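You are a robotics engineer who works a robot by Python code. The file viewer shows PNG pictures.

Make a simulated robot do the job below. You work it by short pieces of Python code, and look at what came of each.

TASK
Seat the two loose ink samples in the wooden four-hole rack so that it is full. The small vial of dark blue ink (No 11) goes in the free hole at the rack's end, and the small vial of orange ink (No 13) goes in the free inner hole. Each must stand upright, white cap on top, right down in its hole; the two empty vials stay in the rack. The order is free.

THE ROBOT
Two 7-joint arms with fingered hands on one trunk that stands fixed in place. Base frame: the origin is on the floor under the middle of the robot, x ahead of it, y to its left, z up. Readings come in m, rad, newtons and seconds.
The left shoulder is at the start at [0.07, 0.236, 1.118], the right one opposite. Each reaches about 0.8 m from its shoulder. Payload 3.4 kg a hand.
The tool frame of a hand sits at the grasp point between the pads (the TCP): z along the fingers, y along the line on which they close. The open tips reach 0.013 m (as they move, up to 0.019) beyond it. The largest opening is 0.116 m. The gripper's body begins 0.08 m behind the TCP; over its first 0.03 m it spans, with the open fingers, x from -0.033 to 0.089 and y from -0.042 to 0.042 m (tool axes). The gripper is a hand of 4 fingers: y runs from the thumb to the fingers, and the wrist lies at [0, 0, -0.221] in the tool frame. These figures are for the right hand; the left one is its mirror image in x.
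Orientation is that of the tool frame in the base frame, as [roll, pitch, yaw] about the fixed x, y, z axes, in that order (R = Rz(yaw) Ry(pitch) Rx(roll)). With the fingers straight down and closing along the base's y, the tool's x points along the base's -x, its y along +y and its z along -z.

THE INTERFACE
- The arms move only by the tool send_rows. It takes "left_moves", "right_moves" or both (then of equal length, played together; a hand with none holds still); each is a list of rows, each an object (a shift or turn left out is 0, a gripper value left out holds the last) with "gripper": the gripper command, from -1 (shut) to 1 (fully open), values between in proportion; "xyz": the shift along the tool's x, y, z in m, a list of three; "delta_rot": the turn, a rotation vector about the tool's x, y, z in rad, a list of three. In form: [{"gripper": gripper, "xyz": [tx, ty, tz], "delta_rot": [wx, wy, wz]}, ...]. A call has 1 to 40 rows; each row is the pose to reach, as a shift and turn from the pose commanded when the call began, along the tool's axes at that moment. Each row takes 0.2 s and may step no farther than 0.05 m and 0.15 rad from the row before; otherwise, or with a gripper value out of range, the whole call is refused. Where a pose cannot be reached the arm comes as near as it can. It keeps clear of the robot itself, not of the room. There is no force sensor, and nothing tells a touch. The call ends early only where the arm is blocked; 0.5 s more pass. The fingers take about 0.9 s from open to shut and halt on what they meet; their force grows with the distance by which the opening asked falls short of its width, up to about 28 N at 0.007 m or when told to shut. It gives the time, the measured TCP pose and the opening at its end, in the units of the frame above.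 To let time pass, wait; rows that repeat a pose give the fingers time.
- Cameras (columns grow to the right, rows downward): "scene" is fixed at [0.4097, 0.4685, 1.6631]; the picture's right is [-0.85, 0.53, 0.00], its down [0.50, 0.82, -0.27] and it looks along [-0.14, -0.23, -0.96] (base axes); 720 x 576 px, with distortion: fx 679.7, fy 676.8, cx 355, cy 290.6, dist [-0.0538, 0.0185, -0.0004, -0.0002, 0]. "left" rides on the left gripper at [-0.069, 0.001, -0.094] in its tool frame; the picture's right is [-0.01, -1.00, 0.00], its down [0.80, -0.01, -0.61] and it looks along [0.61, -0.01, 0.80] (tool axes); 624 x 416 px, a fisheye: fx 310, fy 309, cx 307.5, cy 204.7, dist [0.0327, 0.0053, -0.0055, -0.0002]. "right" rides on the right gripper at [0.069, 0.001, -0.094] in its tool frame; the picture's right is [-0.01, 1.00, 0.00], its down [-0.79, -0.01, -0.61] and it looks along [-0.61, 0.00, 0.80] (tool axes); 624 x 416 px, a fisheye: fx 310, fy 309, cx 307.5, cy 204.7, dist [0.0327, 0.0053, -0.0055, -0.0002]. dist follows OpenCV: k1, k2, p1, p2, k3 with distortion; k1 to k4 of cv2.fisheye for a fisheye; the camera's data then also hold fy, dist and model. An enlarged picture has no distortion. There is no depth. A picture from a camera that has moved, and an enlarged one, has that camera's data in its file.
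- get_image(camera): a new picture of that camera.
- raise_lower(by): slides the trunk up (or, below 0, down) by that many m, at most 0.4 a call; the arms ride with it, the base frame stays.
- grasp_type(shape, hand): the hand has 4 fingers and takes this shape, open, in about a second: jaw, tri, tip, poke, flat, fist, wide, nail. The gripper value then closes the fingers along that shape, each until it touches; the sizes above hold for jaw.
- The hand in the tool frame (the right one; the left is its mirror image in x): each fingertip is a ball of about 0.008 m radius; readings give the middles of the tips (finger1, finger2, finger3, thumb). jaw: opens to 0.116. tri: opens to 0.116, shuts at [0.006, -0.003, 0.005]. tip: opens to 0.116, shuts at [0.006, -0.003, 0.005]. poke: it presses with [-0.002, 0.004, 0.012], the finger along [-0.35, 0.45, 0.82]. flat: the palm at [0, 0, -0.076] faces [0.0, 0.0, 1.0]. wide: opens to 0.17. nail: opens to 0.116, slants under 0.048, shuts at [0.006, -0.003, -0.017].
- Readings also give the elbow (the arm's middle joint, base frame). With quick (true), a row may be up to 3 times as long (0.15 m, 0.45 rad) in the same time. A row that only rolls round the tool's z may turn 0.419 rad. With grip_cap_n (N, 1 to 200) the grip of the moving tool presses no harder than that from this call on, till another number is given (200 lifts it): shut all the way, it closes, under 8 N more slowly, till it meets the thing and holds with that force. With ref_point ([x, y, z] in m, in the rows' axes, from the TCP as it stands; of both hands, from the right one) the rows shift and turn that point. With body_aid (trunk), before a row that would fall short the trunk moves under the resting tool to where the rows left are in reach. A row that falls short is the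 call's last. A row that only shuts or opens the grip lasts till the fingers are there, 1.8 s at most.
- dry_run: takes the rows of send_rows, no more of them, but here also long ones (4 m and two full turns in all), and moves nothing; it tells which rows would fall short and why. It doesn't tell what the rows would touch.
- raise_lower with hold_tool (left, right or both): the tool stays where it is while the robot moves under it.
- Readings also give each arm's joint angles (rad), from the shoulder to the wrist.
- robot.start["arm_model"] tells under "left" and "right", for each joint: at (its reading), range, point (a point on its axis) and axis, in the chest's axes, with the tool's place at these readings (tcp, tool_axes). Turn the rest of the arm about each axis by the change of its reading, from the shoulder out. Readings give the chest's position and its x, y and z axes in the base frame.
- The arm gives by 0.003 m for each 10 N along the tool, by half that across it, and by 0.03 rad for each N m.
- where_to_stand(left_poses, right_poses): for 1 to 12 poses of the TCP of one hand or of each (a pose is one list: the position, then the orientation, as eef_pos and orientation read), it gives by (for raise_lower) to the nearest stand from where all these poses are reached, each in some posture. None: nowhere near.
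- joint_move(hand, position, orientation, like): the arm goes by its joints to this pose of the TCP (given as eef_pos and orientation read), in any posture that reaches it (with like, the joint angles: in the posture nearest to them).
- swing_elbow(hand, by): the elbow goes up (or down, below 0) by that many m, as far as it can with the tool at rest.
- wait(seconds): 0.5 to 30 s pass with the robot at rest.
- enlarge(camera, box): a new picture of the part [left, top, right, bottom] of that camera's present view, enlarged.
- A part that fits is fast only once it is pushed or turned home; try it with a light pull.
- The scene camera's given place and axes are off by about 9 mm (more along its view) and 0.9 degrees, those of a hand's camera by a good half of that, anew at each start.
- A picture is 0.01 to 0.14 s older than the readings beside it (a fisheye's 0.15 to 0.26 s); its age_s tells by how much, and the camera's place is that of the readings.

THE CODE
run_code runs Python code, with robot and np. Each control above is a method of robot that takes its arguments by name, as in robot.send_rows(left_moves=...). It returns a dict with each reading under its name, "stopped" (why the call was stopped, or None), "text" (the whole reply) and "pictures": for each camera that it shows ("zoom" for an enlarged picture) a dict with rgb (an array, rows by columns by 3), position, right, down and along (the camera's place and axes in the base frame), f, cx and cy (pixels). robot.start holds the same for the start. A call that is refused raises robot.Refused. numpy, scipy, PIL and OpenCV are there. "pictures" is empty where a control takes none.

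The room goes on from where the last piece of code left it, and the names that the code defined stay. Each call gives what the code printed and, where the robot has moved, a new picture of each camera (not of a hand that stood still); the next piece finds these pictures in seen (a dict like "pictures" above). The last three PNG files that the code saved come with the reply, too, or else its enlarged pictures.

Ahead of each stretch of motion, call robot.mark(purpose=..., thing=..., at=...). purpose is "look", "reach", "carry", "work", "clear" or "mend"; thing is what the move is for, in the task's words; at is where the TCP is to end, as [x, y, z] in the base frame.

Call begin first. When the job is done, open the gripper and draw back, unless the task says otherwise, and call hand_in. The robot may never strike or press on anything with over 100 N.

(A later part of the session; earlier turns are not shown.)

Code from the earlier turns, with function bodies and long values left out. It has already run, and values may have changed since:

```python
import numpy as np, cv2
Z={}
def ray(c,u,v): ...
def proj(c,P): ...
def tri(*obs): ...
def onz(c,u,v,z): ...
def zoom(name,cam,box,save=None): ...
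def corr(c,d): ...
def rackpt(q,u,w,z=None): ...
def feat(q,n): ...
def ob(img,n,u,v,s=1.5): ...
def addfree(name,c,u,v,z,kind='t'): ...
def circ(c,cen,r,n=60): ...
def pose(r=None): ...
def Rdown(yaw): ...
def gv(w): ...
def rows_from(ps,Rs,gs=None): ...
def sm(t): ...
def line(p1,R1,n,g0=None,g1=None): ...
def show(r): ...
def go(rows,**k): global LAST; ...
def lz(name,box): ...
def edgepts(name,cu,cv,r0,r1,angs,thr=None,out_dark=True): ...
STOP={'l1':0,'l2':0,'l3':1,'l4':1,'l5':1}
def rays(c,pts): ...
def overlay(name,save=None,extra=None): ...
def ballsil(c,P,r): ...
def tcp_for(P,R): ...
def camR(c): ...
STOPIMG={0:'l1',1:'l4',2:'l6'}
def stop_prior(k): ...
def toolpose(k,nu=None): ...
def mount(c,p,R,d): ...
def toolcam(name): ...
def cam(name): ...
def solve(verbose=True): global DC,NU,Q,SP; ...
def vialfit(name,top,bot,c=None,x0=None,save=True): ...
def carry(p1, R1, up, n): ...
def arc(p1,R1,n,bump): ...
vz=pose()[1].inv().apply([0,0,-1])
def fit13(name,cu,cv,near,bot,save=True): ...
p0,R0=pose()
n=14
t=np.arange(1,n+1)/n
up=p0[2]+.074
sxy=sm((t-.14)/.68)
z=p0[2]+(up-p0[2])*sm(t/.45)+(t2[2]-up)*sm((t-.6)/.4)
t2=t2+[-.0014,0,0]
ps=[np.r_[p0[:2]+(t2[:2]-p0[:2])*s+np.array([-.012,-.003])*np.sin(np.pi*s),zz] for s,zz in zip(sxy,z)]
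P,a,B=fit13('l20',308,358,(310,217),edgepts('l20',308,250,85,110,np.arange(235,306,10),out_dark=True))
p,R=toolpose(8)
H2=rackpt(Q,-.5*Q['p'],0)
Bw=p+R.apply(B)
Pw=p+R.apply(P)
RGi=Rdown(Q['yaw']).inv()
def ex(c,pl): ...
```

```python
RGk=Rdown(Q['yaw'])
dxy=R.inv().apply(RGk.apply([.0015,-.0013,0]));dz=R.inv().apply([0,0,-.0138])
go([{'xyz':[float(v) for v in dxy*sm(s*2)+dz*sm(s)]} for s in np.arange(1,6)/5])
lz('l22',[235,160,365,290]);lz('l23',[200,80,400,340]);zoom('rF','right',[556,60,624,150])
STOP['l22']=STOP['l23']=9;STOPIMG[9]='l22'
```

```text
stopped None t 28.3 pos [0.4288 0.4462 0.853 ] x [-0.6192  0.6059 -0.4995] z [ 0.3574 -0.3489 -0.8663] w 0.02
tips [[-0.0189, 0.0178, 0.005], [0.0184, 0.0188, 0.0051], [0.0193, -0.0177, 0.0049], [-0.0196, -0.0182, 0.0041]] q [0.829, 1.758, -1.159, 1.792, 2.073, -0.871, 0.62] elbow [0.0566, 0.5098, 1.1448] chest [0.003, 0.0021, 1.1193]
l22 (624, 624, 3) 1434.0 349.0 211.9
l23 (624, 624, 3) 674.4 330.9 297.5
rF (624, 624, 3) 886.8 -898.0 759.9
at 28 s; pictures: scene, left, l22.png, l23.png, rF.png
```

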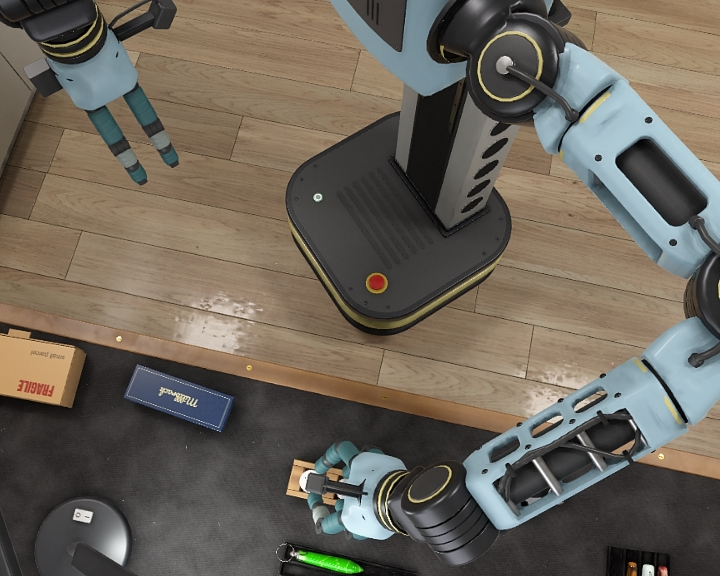

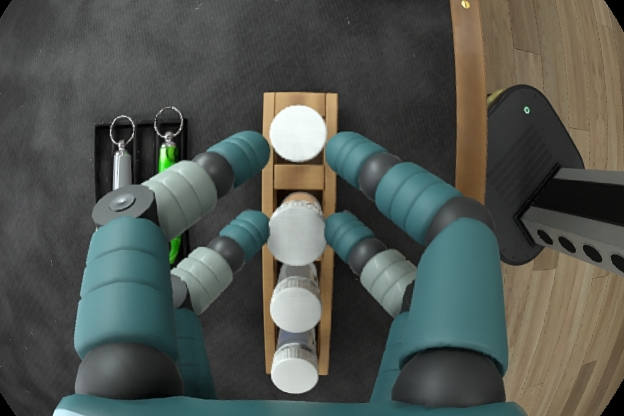

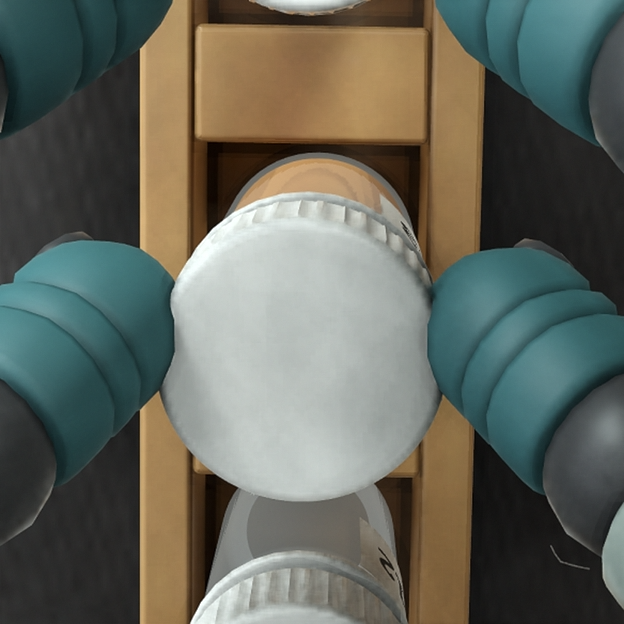

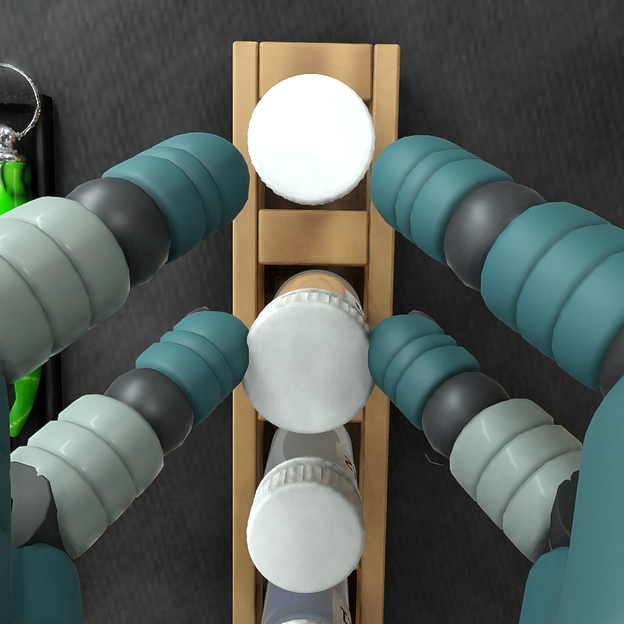

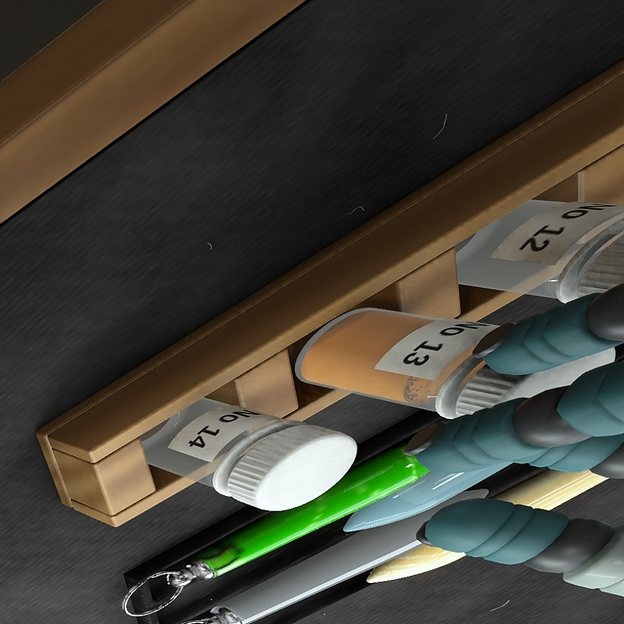

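```python
for n_,u,v in [(('h',2,-1,-1),195,141),(('h',2,-1,1),427,145),(('h',1,1,-1),196,24),(('h',1,1,1),428,27)]:ob('l22',n_,u,v,2)
for n_,u,v in [(('o',-1,-1),233,41),(('o',-1,1),400,44),(('h',1,-1,-1),259,97),(('h',1,-1,1),372,100),(('cap',14),311,138),(('cap',12),305,537)]:ob('l23',n_,u,v,1.5)
ob('l22',('t','lc'),567,561,4)
solve(False)
P,a,B=fit13('l22',302,360,(303,218),edgepts('l22',318,250,85,110,np.arange(245,296,10)),save=False)
p,R=toolpose(9);H2=rackpt(Q,-.5*Q['p'],0);Bw=p+R.apply(B);Pw=p+R.apply(P)
fh,ch=RGi.apply(H2-Bw),RGi.apply(H2-Pw);left=Pw[2]-Q['zc2'];print('foot->hole',fh,'cap->hole',ch,'depth left',left)
assert .010<left<.020 and np.abs(fh[:2]).max()<.003
m=(fh+ch)/2
d=R.inv().apply(RGk.apply([m[0],m[1],left+.001]));print(d)
go([{'xyz':[float(v) for v in d*s]} for s in sm(np.arange(1,6)/5)])
lz('l24',[235,160,365,290]);zoom('rG','right',[556,60,624,150])
```

```text
cap [ 0.0189  0.0005 -0.    ] axis [ 0.4672 -0.0119  0.8841] bottom [ 0.0458 -0.0001  0.0508] res 2.7
foot->hole [ 0.0009  0.001  -0.0024] cap->hole [-0.0012  0.0004  0.055 ] depth left 0.015183738829654736
[0.0079 0.0007 0.0141]
stopped None t 29.6 pos [0.4292 0.4469 0.8355] x [-0.6178  0.6058 -0.5012] z [ 0.3583 -0.3505 -0.8653] w 0.0206
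tips [[-0.0189, 0.0178, 0.005], [0.0195, 0.0181, 0.0052], [0.0191, -0.0191, 0.0052], [-0.0196, -0.0182, 0.0041]] q [0.81, 1.737, -1.183, 1.777, 2.073, -0.833, 0.599] elbow [0.0634, 0.5069, 1.1391] chest [0.0028, 0.002, 1.1193]
l24 (624, 624, 3) 1434.0 349.0 211.9
rG (624, 624, 3) 886.8 -898.0 759.9
at 30 s; pictures: scene, left, l24.png, rG.png
```

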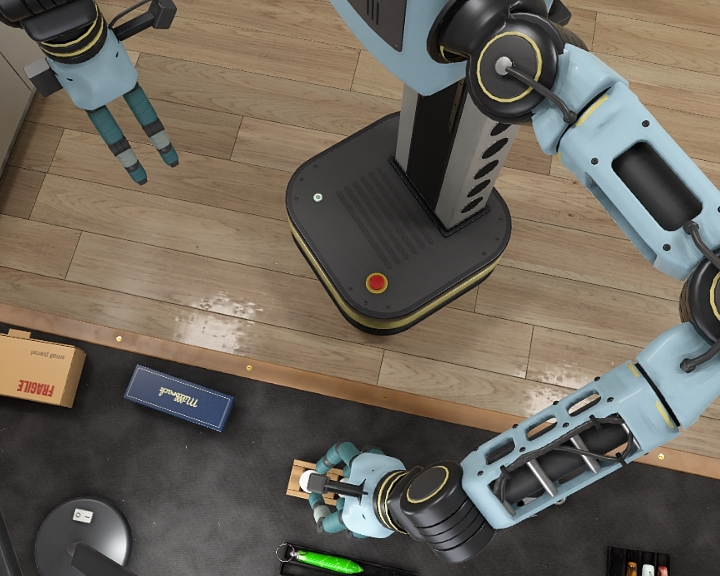

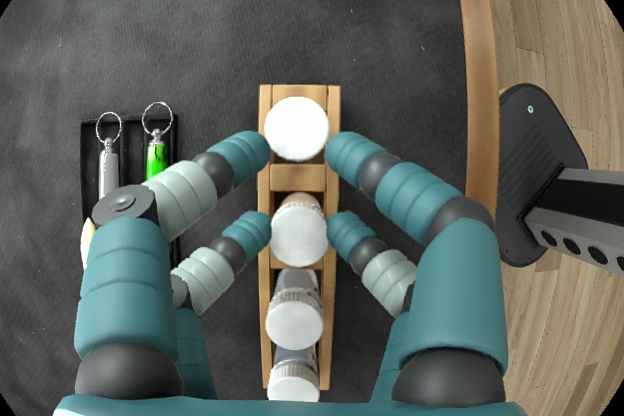

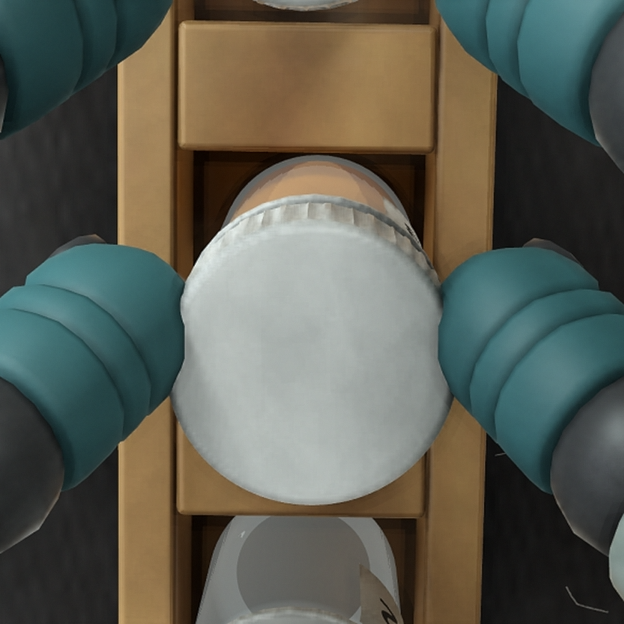

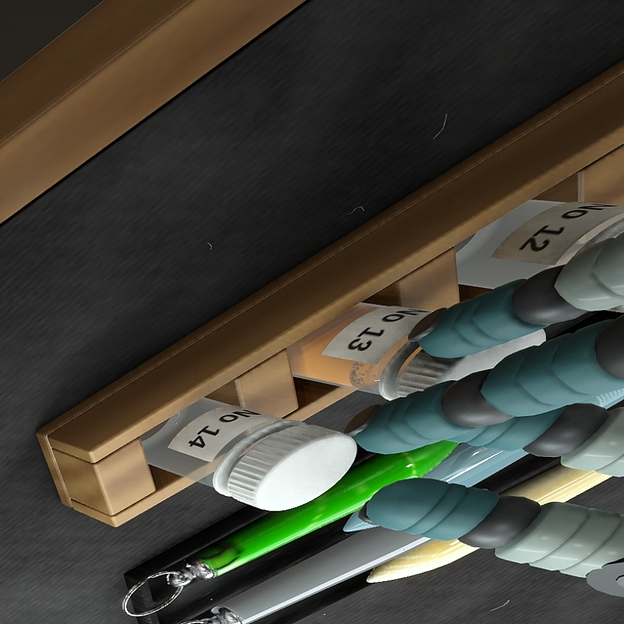

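```python
p0,R0=pose();end=np.array([.40,.35,.98])
robot.mark(purpose='clear',thing='small vial of orange ink (No 13)',at=[float(v) for v in end])
n=10;t=np.arange(1,n+1)/n
ps=[p0]*3+[np.r_[p0[:2]+(end[:2]-p0[:2])*sm((s-.3)/.7),p0[2]+(end[2]-p0[2])*sm(s)] for s in t]
gs=[gv(.032),gv(.044),gv(.044)]+[gv(.044+(.116-.044)*sm((s-.3)/.7)) for s in t]
go(rows_from(ps,[R0]*len(ps),gs))
zoom('sZ','scene',[270,420,470,576]);zoom('rZ','right',[556,50,624,150]);lz('lZ',[110,170,300,416])
```

```text
stopped None t 33.6 pos [0.3992 0.3513 0.9813] x [-0.6186  0.6065 -0.4995] z [ 0.3562 -0.3501 -0.8663] w 0.1161
tips [[-0.0192, 0.0665, 0.0052], [0.0195, 0.0659, 0.0054], [0.0193, -0.0658, 0.005], [-0.0196, -0.0665, 0.0048]] q [0.929, 1.922, -0.857, 2.185, 2.042, -1.063, 1.061] elbow [0.0208, 0.4979, 1.1825] chest [0.0027, 0.0019, 1.1193]
sZ (579, 720, 3) 2420.8 305.6 -458.9
rZ (624, 624, 3) 847.5 -858.2 769.8
lZ (624, 624, 3) 583.6 574.6 74.9
at 34 s; pictures: scene, left, sZ.png, rZ.png, lZ.png
```

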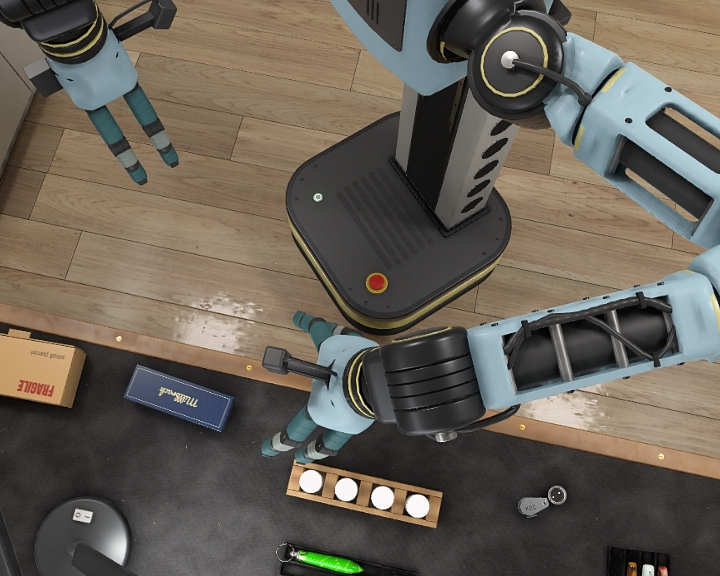

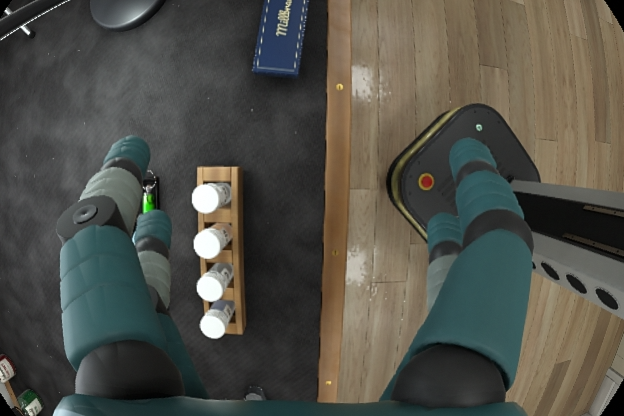

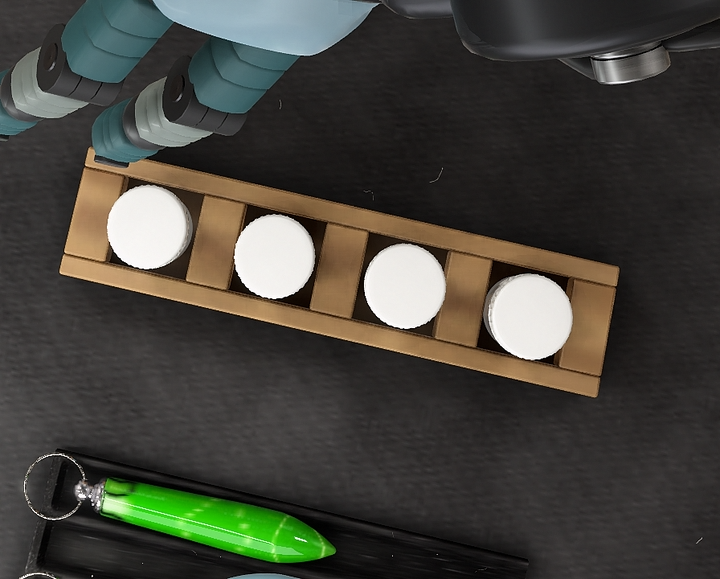

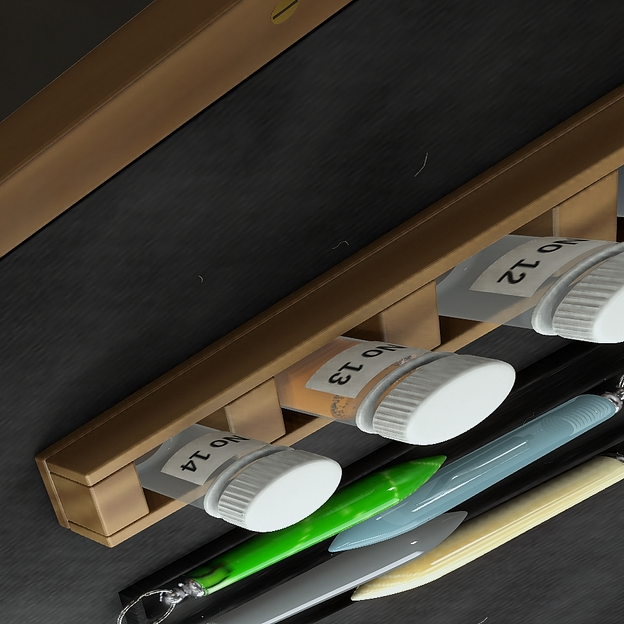

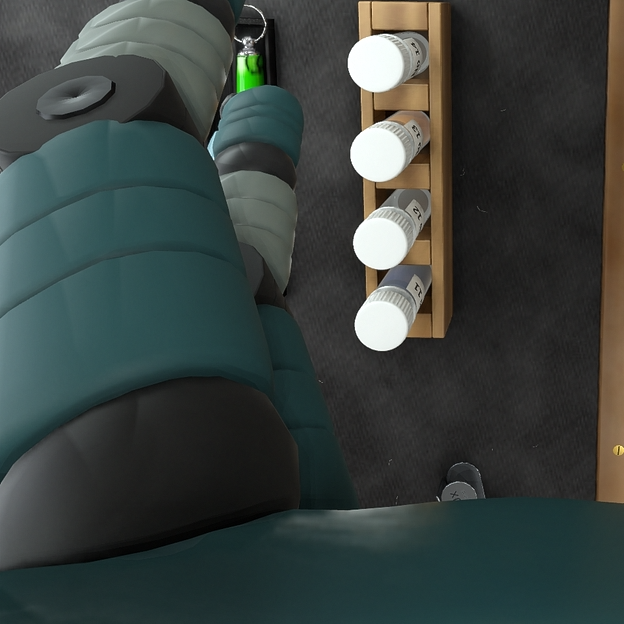

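```python
cs=corr(Z['sZ'],DC['s']);cl=mount(Z['lZ'],*pose(),DC['l'])
for k,i,s_,l_ in[(14,1,(148,227),(376,63)),(13,2,(274,256),(378,154)),(12,3,(405,286),(380,242)),(11,4,(531,317),(381,325))]:
    P,e=tri((cs,*s_),(cl,*l_));print(k,P,e,'off hole',(P-rackpt(Q,(i-2.5)*Q['p'],0))[:2])
print('rack corner shift',onz(cs,598,397,Q['zr'])-feat(Q,('o',1,-1)),onz(cs,59,273,Q['zr'])-feat(Q,('o',-1,-1)))
```

```text
14 [0.4499 0.4268 0.8233] [0.0001, 0.0001] off hole [-0.0001 -0.0001]
13 [0.4189 0.4573 0.8254] [0.0006, 0.0006] off hole [-0.     -0.0004]
12 [0.3875 0.4886 0.8256] [0.0005, 0.0005] off hole [-0.0004  0.0001]
11 [0.3576 0.5189 0.8268] [0.0008, 0.0008] off hole [ 0.0007 -0.0005]
rack corner shift [-0.0003  0.0001  0.    ] [-0.0001 -0.0002  0.    ]
at 34 s; pictures: none, as the robot has not moved
```

Request:
hand_in()

```text
Handed in.
```

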